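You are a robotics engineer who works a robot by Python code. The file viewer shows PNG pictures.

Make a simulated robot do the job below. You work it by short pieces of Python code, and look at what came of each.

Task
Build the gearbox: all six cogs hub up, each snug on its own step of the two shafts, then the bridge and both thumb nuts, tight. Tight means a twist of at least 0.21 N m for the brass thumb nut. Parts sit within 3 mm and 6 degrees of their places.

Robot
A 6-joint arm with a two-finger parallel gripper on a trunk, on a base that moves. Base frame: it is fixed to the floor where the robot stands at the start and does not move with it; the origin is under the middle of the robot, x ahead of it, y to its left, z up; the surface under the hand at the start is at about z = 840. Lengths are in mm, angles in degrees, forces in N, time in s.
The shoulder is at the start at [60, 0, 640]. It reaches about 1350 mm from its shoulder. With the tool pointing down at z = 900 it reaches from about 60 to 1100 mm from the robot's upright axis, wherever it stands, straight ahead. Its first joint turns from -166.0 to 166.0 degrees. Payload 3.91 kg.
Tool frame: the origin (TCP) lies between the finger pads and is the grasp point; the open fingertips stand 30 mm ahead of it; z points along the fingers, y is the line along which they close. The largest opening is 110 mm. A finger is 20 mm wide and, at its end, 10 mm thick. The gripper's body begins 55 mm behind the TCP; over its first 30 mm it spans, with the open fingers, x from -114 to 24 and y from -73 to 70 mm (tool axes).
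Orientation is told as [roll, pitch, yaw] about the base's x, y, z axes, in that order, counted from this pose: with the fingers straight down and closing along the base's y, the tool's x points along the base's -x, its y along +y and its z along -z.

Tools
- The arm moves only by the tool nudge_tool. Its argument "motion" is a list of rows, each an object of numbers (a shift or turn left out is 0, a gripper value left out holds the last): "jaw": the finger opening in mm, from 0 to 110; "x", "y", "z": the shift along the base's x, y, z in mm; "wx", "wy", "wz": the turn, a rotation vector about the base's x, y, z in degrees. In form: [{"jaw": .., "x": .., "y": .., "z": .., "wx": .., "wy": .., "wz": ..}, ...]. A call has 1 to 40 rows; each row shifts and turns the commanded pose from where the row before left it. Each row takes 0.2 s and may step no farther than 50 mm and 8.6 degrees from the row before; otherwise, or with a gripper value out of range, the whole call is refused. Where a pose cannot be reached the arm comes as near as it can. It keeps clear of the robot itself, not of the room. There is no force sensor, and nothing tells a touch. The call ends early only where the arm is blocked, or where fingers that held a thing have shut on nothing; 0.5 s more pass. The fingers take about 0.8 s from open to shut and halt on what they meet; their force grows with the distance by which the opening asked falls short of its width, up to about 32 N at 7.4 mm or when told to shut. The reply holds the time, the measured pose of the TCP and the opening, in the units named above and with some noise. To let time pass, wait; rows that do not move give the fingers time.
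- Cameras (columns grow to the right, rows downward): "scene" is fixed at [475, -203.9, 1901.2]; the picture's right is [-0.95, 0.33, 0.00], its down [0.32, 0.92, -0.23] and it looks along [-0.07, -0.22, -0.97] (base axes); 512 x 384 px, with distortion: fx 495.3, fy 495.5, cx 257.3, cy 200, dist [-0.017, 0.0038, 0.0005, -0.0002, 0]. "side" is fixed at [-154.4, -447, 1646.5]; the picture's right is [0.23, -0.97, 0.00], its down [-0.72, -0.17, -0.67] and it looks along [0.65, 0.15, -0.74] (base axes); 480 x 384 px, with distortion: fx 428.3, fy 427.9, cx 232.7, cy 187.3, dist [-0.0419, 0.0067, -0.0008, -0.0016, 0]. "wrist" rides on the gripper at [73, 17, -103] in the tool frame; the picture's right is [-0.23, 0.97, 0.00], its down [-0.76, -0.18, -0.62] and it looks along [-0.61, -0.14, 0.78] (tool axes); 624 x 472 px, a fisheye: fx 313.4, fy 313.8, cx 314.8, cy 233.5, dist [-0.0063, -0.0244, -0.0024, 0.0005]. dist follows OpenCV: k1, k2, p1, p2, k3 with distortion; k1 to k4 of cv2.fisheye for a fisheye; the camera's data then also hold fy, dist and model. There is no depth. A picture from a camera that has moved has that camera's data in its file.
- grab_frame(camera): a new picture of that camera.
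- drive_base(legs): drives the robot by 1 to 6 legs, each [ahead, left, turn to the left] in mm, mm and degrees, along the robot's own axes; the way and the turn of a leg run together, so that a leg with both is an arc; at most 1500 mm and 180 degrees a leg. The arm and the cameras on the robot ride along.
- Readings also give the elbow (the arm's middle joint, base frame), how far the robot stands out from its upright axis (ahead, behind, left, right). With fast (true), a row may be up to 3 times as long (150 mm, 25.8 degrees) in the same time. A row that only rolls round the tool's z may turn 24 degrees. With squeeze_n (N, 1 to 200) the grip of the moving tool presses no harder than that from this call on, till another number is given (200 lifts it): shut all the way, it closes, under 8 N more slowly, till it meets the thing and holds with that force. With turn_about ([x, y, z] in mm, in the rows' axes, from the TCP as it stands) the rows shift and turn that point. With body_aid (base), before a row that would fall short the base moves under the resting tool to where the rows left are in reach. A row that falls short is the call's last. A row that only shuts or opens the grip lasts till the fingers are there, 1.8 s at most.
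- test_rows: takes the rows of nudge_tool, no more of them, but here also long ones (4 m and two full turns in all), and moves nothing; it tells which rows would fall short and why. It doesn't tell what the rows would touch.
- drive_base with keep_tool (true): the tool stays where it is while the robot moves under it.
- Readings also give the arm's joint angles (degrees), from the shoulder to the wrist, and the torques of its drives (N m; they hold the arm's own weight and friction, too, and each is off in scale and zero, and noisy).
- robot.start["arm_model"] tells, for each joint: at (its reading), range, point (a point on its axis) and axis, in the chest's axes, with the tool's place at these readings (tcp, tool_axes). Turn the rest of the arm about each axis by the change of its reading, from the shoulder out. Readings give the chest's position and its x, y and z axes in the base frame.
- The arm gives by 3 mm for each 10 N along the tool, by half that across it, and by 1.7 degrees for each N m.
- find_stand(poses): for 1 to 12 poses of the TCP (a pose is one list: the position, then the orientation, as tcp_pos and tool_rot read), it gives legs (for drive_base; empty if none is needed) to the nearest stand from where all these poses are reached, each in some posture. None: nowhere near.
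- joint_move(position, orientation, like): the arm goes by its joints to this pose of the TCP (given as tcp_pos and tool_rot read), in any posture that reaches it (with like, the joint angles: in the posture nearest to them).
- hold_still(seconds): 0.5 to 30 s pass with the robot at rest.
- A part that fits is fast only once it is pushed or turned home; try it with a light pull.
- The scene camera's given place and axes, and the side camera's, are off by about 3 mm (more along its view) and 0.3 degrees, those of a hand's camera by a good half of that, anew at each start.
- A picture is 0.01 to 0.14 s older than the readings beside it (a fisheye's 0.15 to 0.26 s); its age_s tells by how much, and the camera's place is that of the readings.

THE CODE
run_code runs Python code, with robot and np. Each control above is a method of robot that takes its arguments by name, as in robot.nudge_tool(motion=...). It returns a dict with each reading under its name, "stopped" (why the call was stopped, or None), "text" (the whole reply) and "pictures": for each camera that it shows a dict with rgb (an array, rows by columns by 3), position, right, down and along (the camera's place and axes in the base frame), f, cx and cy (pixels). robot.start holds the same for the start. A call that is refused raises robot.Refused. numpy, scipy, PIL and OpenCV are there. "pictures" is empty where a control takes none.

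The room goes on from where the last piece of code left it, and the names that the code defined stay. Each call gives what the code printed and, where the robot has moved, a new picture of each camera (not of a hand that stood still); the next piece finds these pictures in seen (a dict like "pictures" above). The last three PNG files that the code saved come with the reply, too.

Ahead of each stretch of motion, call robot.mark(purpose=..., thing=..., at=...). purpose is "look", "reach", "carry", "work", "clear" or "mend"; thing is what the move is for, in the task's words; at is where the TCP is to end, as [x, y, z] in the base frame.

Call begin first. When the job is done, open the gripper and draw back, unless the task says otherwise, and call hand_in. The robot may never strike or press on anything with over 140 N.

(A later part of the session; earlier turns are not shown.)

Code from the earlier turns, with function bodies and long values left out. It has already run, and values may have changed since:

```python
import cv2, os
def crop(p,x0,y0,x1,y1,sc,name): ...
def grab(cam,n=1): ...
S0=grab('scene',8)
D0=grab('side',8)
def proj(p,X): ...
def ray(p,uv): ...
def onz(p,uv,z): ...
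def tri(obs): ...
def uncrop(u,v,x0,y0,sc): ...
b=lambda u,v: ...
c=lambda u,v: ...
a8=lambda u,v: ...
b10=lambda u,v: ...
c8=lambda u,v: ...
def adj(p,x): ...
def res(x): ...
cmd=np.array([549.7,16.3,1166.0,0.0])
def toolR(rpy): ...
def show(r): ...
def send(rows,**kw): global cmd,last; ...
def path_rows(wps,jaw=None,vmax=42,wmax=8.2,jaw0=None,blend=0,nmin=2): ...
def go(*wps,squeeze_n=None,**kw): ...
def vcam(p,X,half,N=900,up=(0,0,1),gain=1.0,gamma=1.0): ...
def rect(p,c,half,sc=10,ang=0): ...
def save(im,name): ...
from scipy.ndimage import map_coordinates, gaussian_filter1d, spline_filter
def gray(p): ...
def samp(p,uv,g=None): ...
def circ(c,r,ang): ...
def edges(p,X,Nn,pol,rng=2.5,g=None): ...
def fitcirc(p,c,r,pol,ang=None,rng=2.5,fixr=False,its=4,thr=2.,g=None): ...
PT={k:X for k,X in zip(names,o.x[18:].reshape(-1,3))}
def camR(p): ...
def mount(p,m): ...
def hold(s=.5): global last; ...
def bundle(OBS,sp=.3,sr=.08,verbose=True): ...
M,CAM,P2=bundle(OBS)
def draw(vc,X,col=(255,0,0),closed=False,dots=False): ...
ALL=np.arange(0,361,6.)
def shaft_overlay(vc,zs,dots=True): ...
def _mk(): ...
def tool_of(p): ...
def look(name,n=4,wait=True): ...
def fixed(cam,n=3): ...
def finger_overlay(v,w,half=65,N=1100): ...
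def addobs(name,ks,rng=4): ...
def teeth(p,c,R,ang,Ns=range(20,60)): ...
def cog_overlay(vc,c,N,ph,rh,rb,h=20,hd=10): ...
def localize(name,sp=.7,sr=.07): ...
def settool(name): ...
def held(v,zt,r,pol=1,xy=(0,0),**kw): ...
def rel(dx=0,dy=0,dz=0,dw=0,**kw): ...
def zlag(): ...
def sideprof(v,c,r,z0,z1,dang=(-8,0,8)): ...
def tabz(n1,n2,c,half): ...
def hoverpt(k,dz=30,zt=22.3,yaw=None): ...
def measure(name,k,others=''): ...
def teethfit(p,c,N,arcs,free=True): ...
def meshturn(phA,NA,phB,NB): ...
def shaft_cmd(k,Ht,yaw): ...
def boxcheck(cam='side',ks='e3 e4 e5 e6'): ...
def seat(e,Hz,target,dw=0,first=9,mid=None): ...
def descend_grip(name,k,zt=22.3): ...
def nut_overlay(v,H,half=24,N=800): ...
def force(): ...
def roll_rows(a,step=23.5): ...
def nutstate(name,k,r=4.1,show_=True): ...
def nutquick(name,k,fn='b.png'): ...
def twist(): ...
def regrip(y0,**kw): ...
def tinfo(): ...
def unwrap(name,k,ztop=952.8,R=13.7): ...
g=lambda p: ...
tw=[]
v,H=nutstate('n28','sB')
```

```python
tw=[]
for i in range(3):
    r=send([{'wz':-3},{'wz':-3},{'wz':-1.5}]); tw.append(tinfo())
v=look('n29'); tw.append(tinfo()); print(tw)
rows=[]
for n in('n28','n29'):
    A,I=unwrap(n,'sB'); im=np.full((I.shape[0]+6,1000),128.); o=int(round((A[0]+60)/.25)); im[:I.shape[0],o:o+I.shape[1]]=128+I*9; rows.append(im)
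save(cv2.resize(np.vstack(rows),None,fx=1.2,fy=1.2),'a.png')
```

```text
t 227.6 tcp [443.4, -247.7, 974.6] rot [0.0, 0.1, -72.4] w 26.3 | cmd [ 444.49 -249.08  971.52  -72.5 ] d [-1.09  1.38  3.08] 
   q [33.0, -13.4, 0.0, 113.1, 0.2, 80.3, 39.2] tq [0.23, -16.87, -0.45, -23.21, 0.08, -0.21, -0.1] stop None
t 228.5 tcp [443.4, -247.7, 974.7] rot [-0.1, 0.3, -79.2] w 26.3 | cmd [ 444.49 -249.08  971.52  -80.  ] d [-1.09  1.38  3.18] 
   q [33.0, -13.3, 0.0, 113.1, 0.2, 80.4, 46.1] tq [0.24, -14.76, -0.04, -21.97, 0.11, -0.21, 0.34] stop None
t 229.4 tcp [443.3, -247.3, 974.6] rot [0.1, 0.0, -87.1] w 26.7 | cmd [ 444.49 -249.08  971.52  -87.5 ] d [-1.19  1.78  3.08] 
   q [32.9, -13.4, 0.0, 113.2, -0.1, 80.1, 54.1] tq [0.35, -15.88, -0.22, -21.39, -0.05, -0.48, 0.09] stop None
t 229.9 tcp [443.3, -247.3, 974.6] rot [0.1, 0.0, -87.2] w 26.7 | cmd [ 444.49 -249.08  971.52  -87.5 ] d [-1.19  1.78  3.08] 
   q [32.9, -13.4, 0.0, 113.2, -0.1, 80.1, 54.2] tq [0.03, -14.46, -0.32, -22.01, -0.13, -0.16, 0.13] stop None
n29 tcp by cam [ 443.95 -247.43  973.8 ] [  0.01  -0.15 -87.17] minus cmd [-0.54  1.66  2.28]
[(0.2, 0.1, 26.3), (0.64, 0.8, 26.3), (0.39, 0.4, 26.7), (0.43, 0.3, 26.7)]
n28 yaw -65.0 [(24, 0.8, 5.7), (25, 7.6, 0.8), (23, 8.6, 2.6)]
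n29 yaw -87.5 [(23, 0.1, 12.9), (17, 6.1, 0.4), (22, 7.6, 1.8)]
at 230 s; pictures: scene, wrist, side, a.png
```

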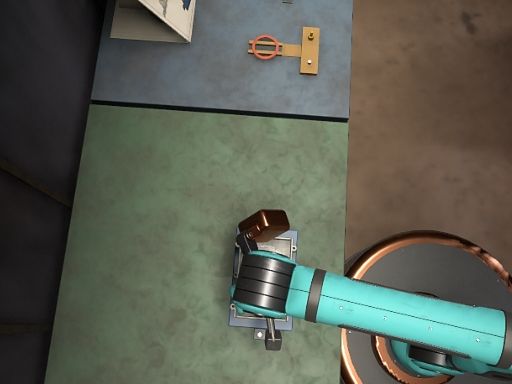

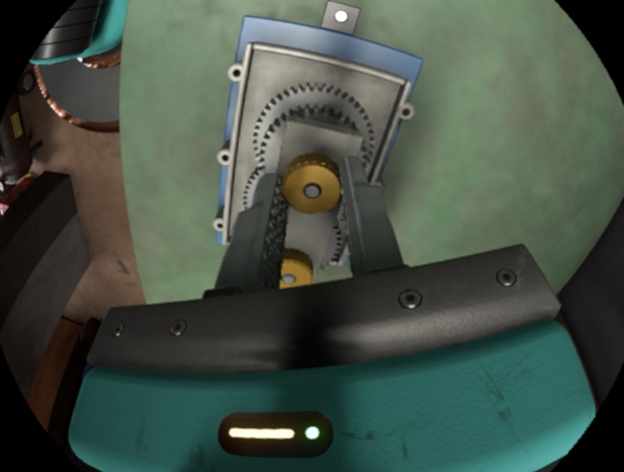

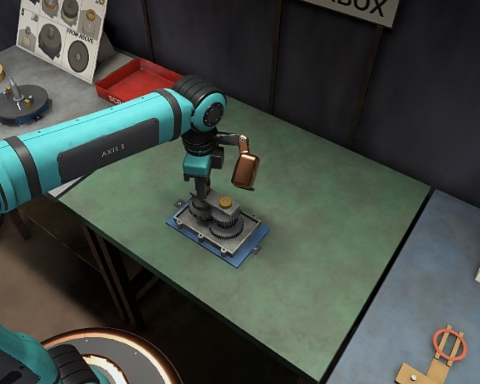

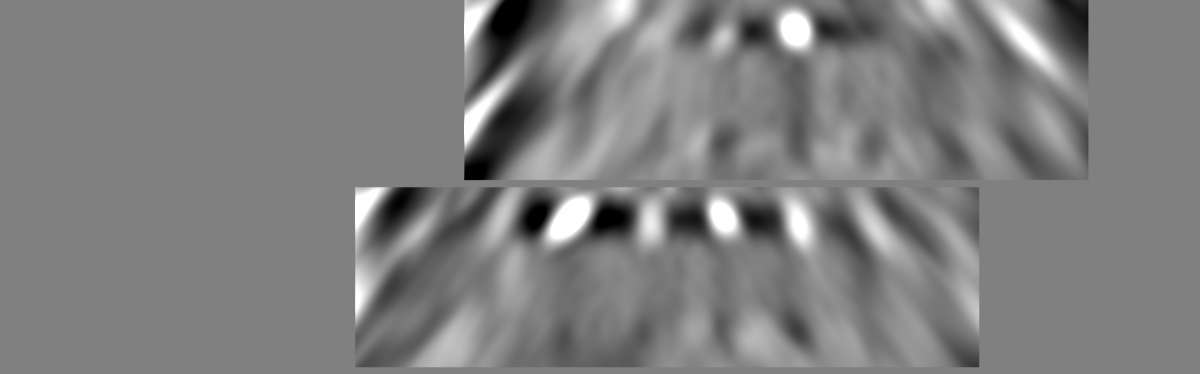

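```python
robot.mark(purpose='clear',thing='finished gearbox',at=[465,-150,1100])
r=send([{'jaw':46}])
r=go([cmd[0],cmd[1],1035,cmd[3]],[465,-150,1100,cmd[3]],blend=32)
v=look('fin'); addobs('fin','e1 e2 e3 e5 e6 bolt'); v=localize('fin')
def knurl(name,k):
    v=CAM[name]; c=fitcirc(v,PT[k],3.2,-1,rng=2)[0]; a0=np.degrees(np.arctan2(*(v['position']-c)[1::-1])); A=np.arange(a0-65,a0+65,.25)
    s=np.mean([samp(v,proj(v,circ([c[0],c[1],z],13.7,A))) for z in np.arange(950.3,952.6,.2)],0); s=(s-gaussian_filter1d(s,40))*np.hanning(len(A)); z=np.sum(s*np.exp(24j*np.radians(A)))
    print(name,k,'knurl phase %.1f amp %.1f'%(np.degrees(np.angle(z))/24%15,abs(z)/len(A)*4),sideprof(v,PT[k],13.7,936,958))
for n in('n23','n25','n27'): knurl(n,'sA')
Dx=fixed('side',6); Sx=fixed('scene',6); boxcheck('side','e4 e5 e6')
ims=[]
for p in(v,Dx):
    vc=vcam(p,[*PT['mid'][:2],905],85,750,gamma=.75)
    for k in('sA','sB'): draw(vc,circ([*PT[k][:2],952.8],13.5,ALL[::3]),dots=True)
    ims.append(vc['rgb'])
save(np.hstack(ims),'a.png')
save(np.hstack([128+2*(Sx['f32']-S0['f32']),128+2*(Dx['f32']-D0['f32'])]),'b.png')
```

```text
t 230.5 tcp [443.3, -247.6, 974.5] rot [-0.2, -0.1, -87.5] w 45.9 | cmd [ 444.49 -249.08  971.52  -87.5 ] d [-1.19  1.48  2.98] 
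   q [32.9, -13.4, 0.0, 113.2, -0.1, 80.2, 54.7] tq [-0.51, -15.38, -0.38, -21.82, -0.15, -0.04, -0.26] stop None
t 232.3 tcp [464.9, -146.8, 1101.9] rot [-0.2, -0.2, -87.6] w 45.9 | cmd [ 465.  -150.  1100.   -87.5] d [-0.1  3.2  1.9] 
   q [19.9, -15.5, 0.0, 101.4, -0.2, 94.0, 67.7] tq [-0.18, -11.58, -0.16, -21.19, -0.04, -0.13, -0.32] stop None
t 232.8 tcp [464.9, -146.8, 1101.7] rot [-0.2, -0.1, -87.6] w 45.9 | cmd [ 465.  -150.  1100.   -87.5] d [-0.1  3.2  1.7] 
   q [20.0, -15.5, 0.0, 101.4, -0.1, 94.0, 67.6] tq [-0.43, -12.01, -0.23, -21.0, 0.0, -0.24, -0.31] stop None
fin tcp by cam [ 464.18 -147.66 1102.84] [ -0.13  -0.08 -87.73] minus cmd [-0.82  2.34  2.84]
e1 [-0.91 -0.8 ] r 2.02 sd 0.08 n 1.00
e2 [-0.36 -0.94] r 1.94 sd 0.03 n 1.00
e3 [-1.68  1.96] r 3.79 sd 0.32 n 0.65
e5 [-0.26 -0.3 ] r 3.06 sd 0.44 n 0.80
e6 [-0.73 -0.15] r 1.99 sd 0.13 n 1.00
bolt [-0.54 -0.22] r 4.24 sd 0.14 n 1.00
fin delta [ 0.35 -0.16 -0.76  0.03 -0.01  0.04] rms 0.11 tcp [ 464.6  -147.79 1102.03] minus cmd [-0.4   2.21  2.03] rot [ -0.11  -0.05 -87.69]
n23 sA knurl phase 10.9 amp 22.3 [(941.6, -18.7), (949.3, 9.8), (952.4, -3.5), (956.0, 37.7)]
n25 sA knurl phase 11.1 amp 8.0 [(936.6, -4.7), (941.2, -22.3), (944.2, 2.4), (950.5, 16.4), (953.9, 41.8), (956.7, -1.8)]
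n27 sA knurl phase 11.3 amp 9.2 [(936.6, -4.5), (941.6, -20.7), (944.3, 1.7), (946.3, 1.6), (950.4, 19.2), (954.1, 38.2), (956.7, -2.8)]
box [[0.2, -0.1], [-0.0, -0.2], [0.3, 0.2]]
at 233 s; pictures: scene, wrist, side, a.png, b.png
```

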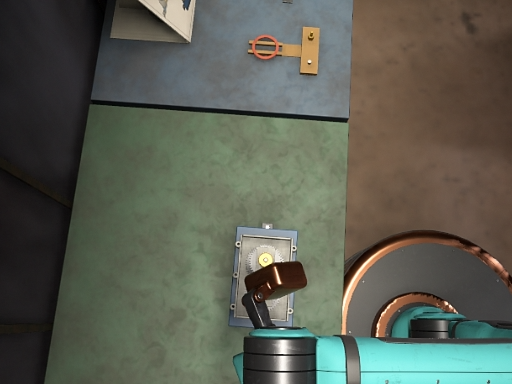

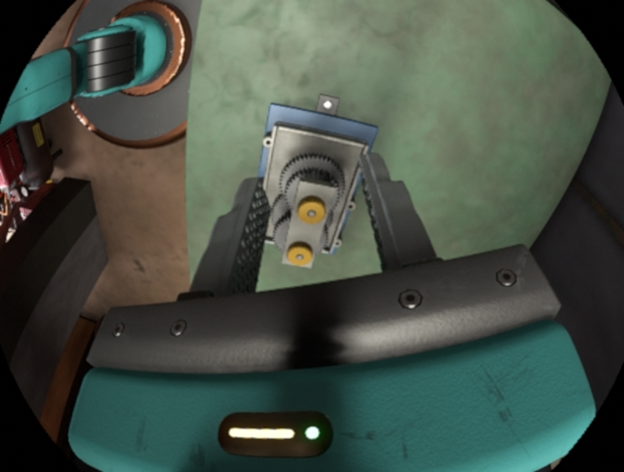

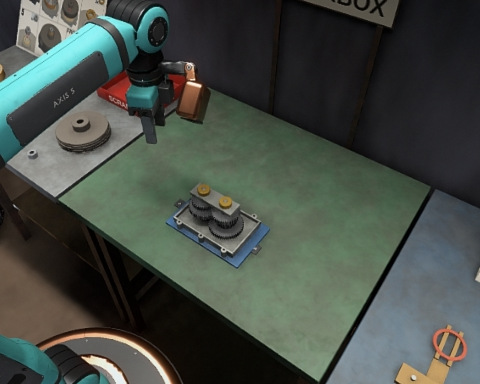

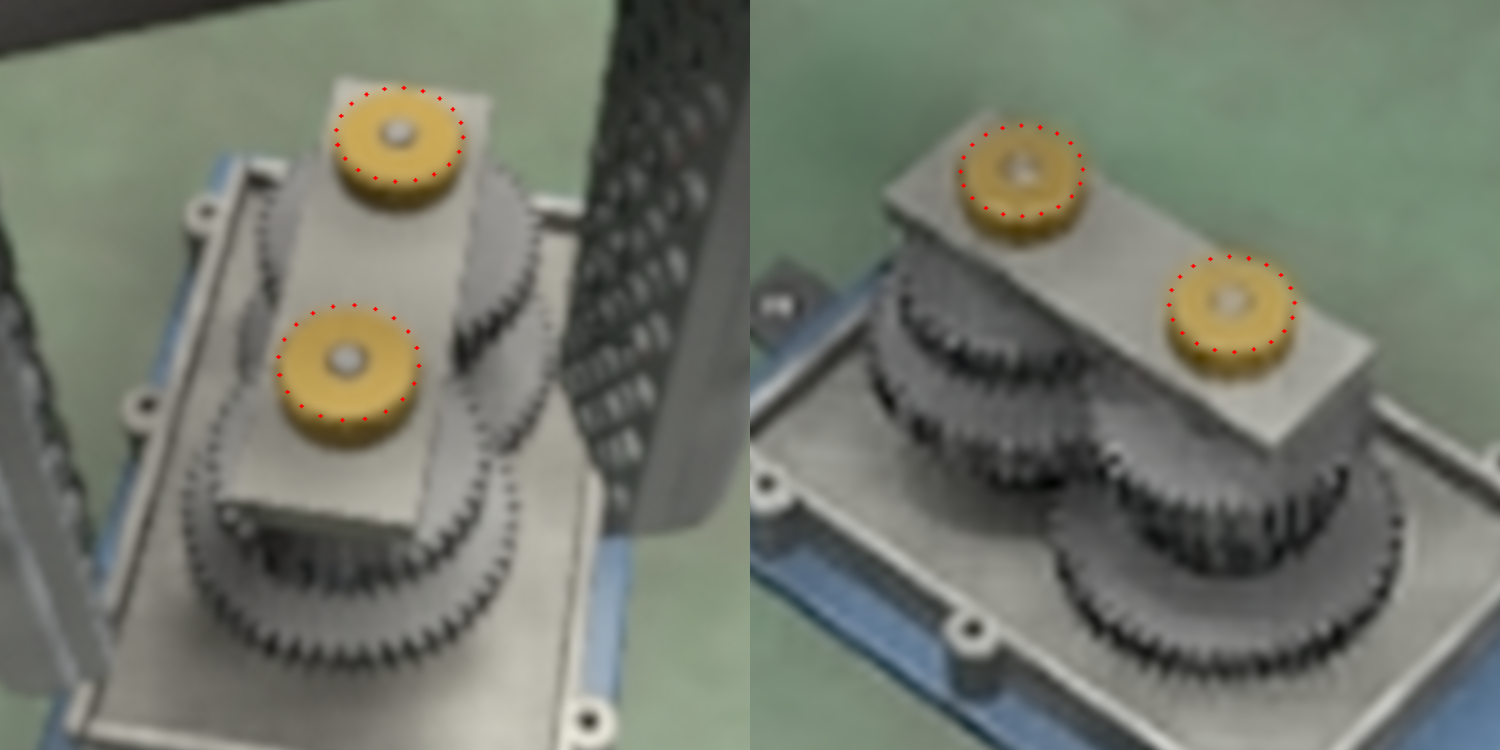

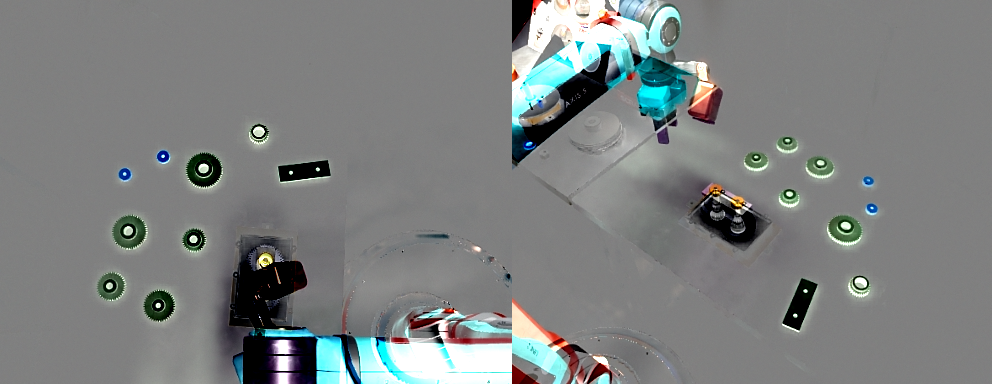

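Request:
hand_in()

```text
Handed in.
```

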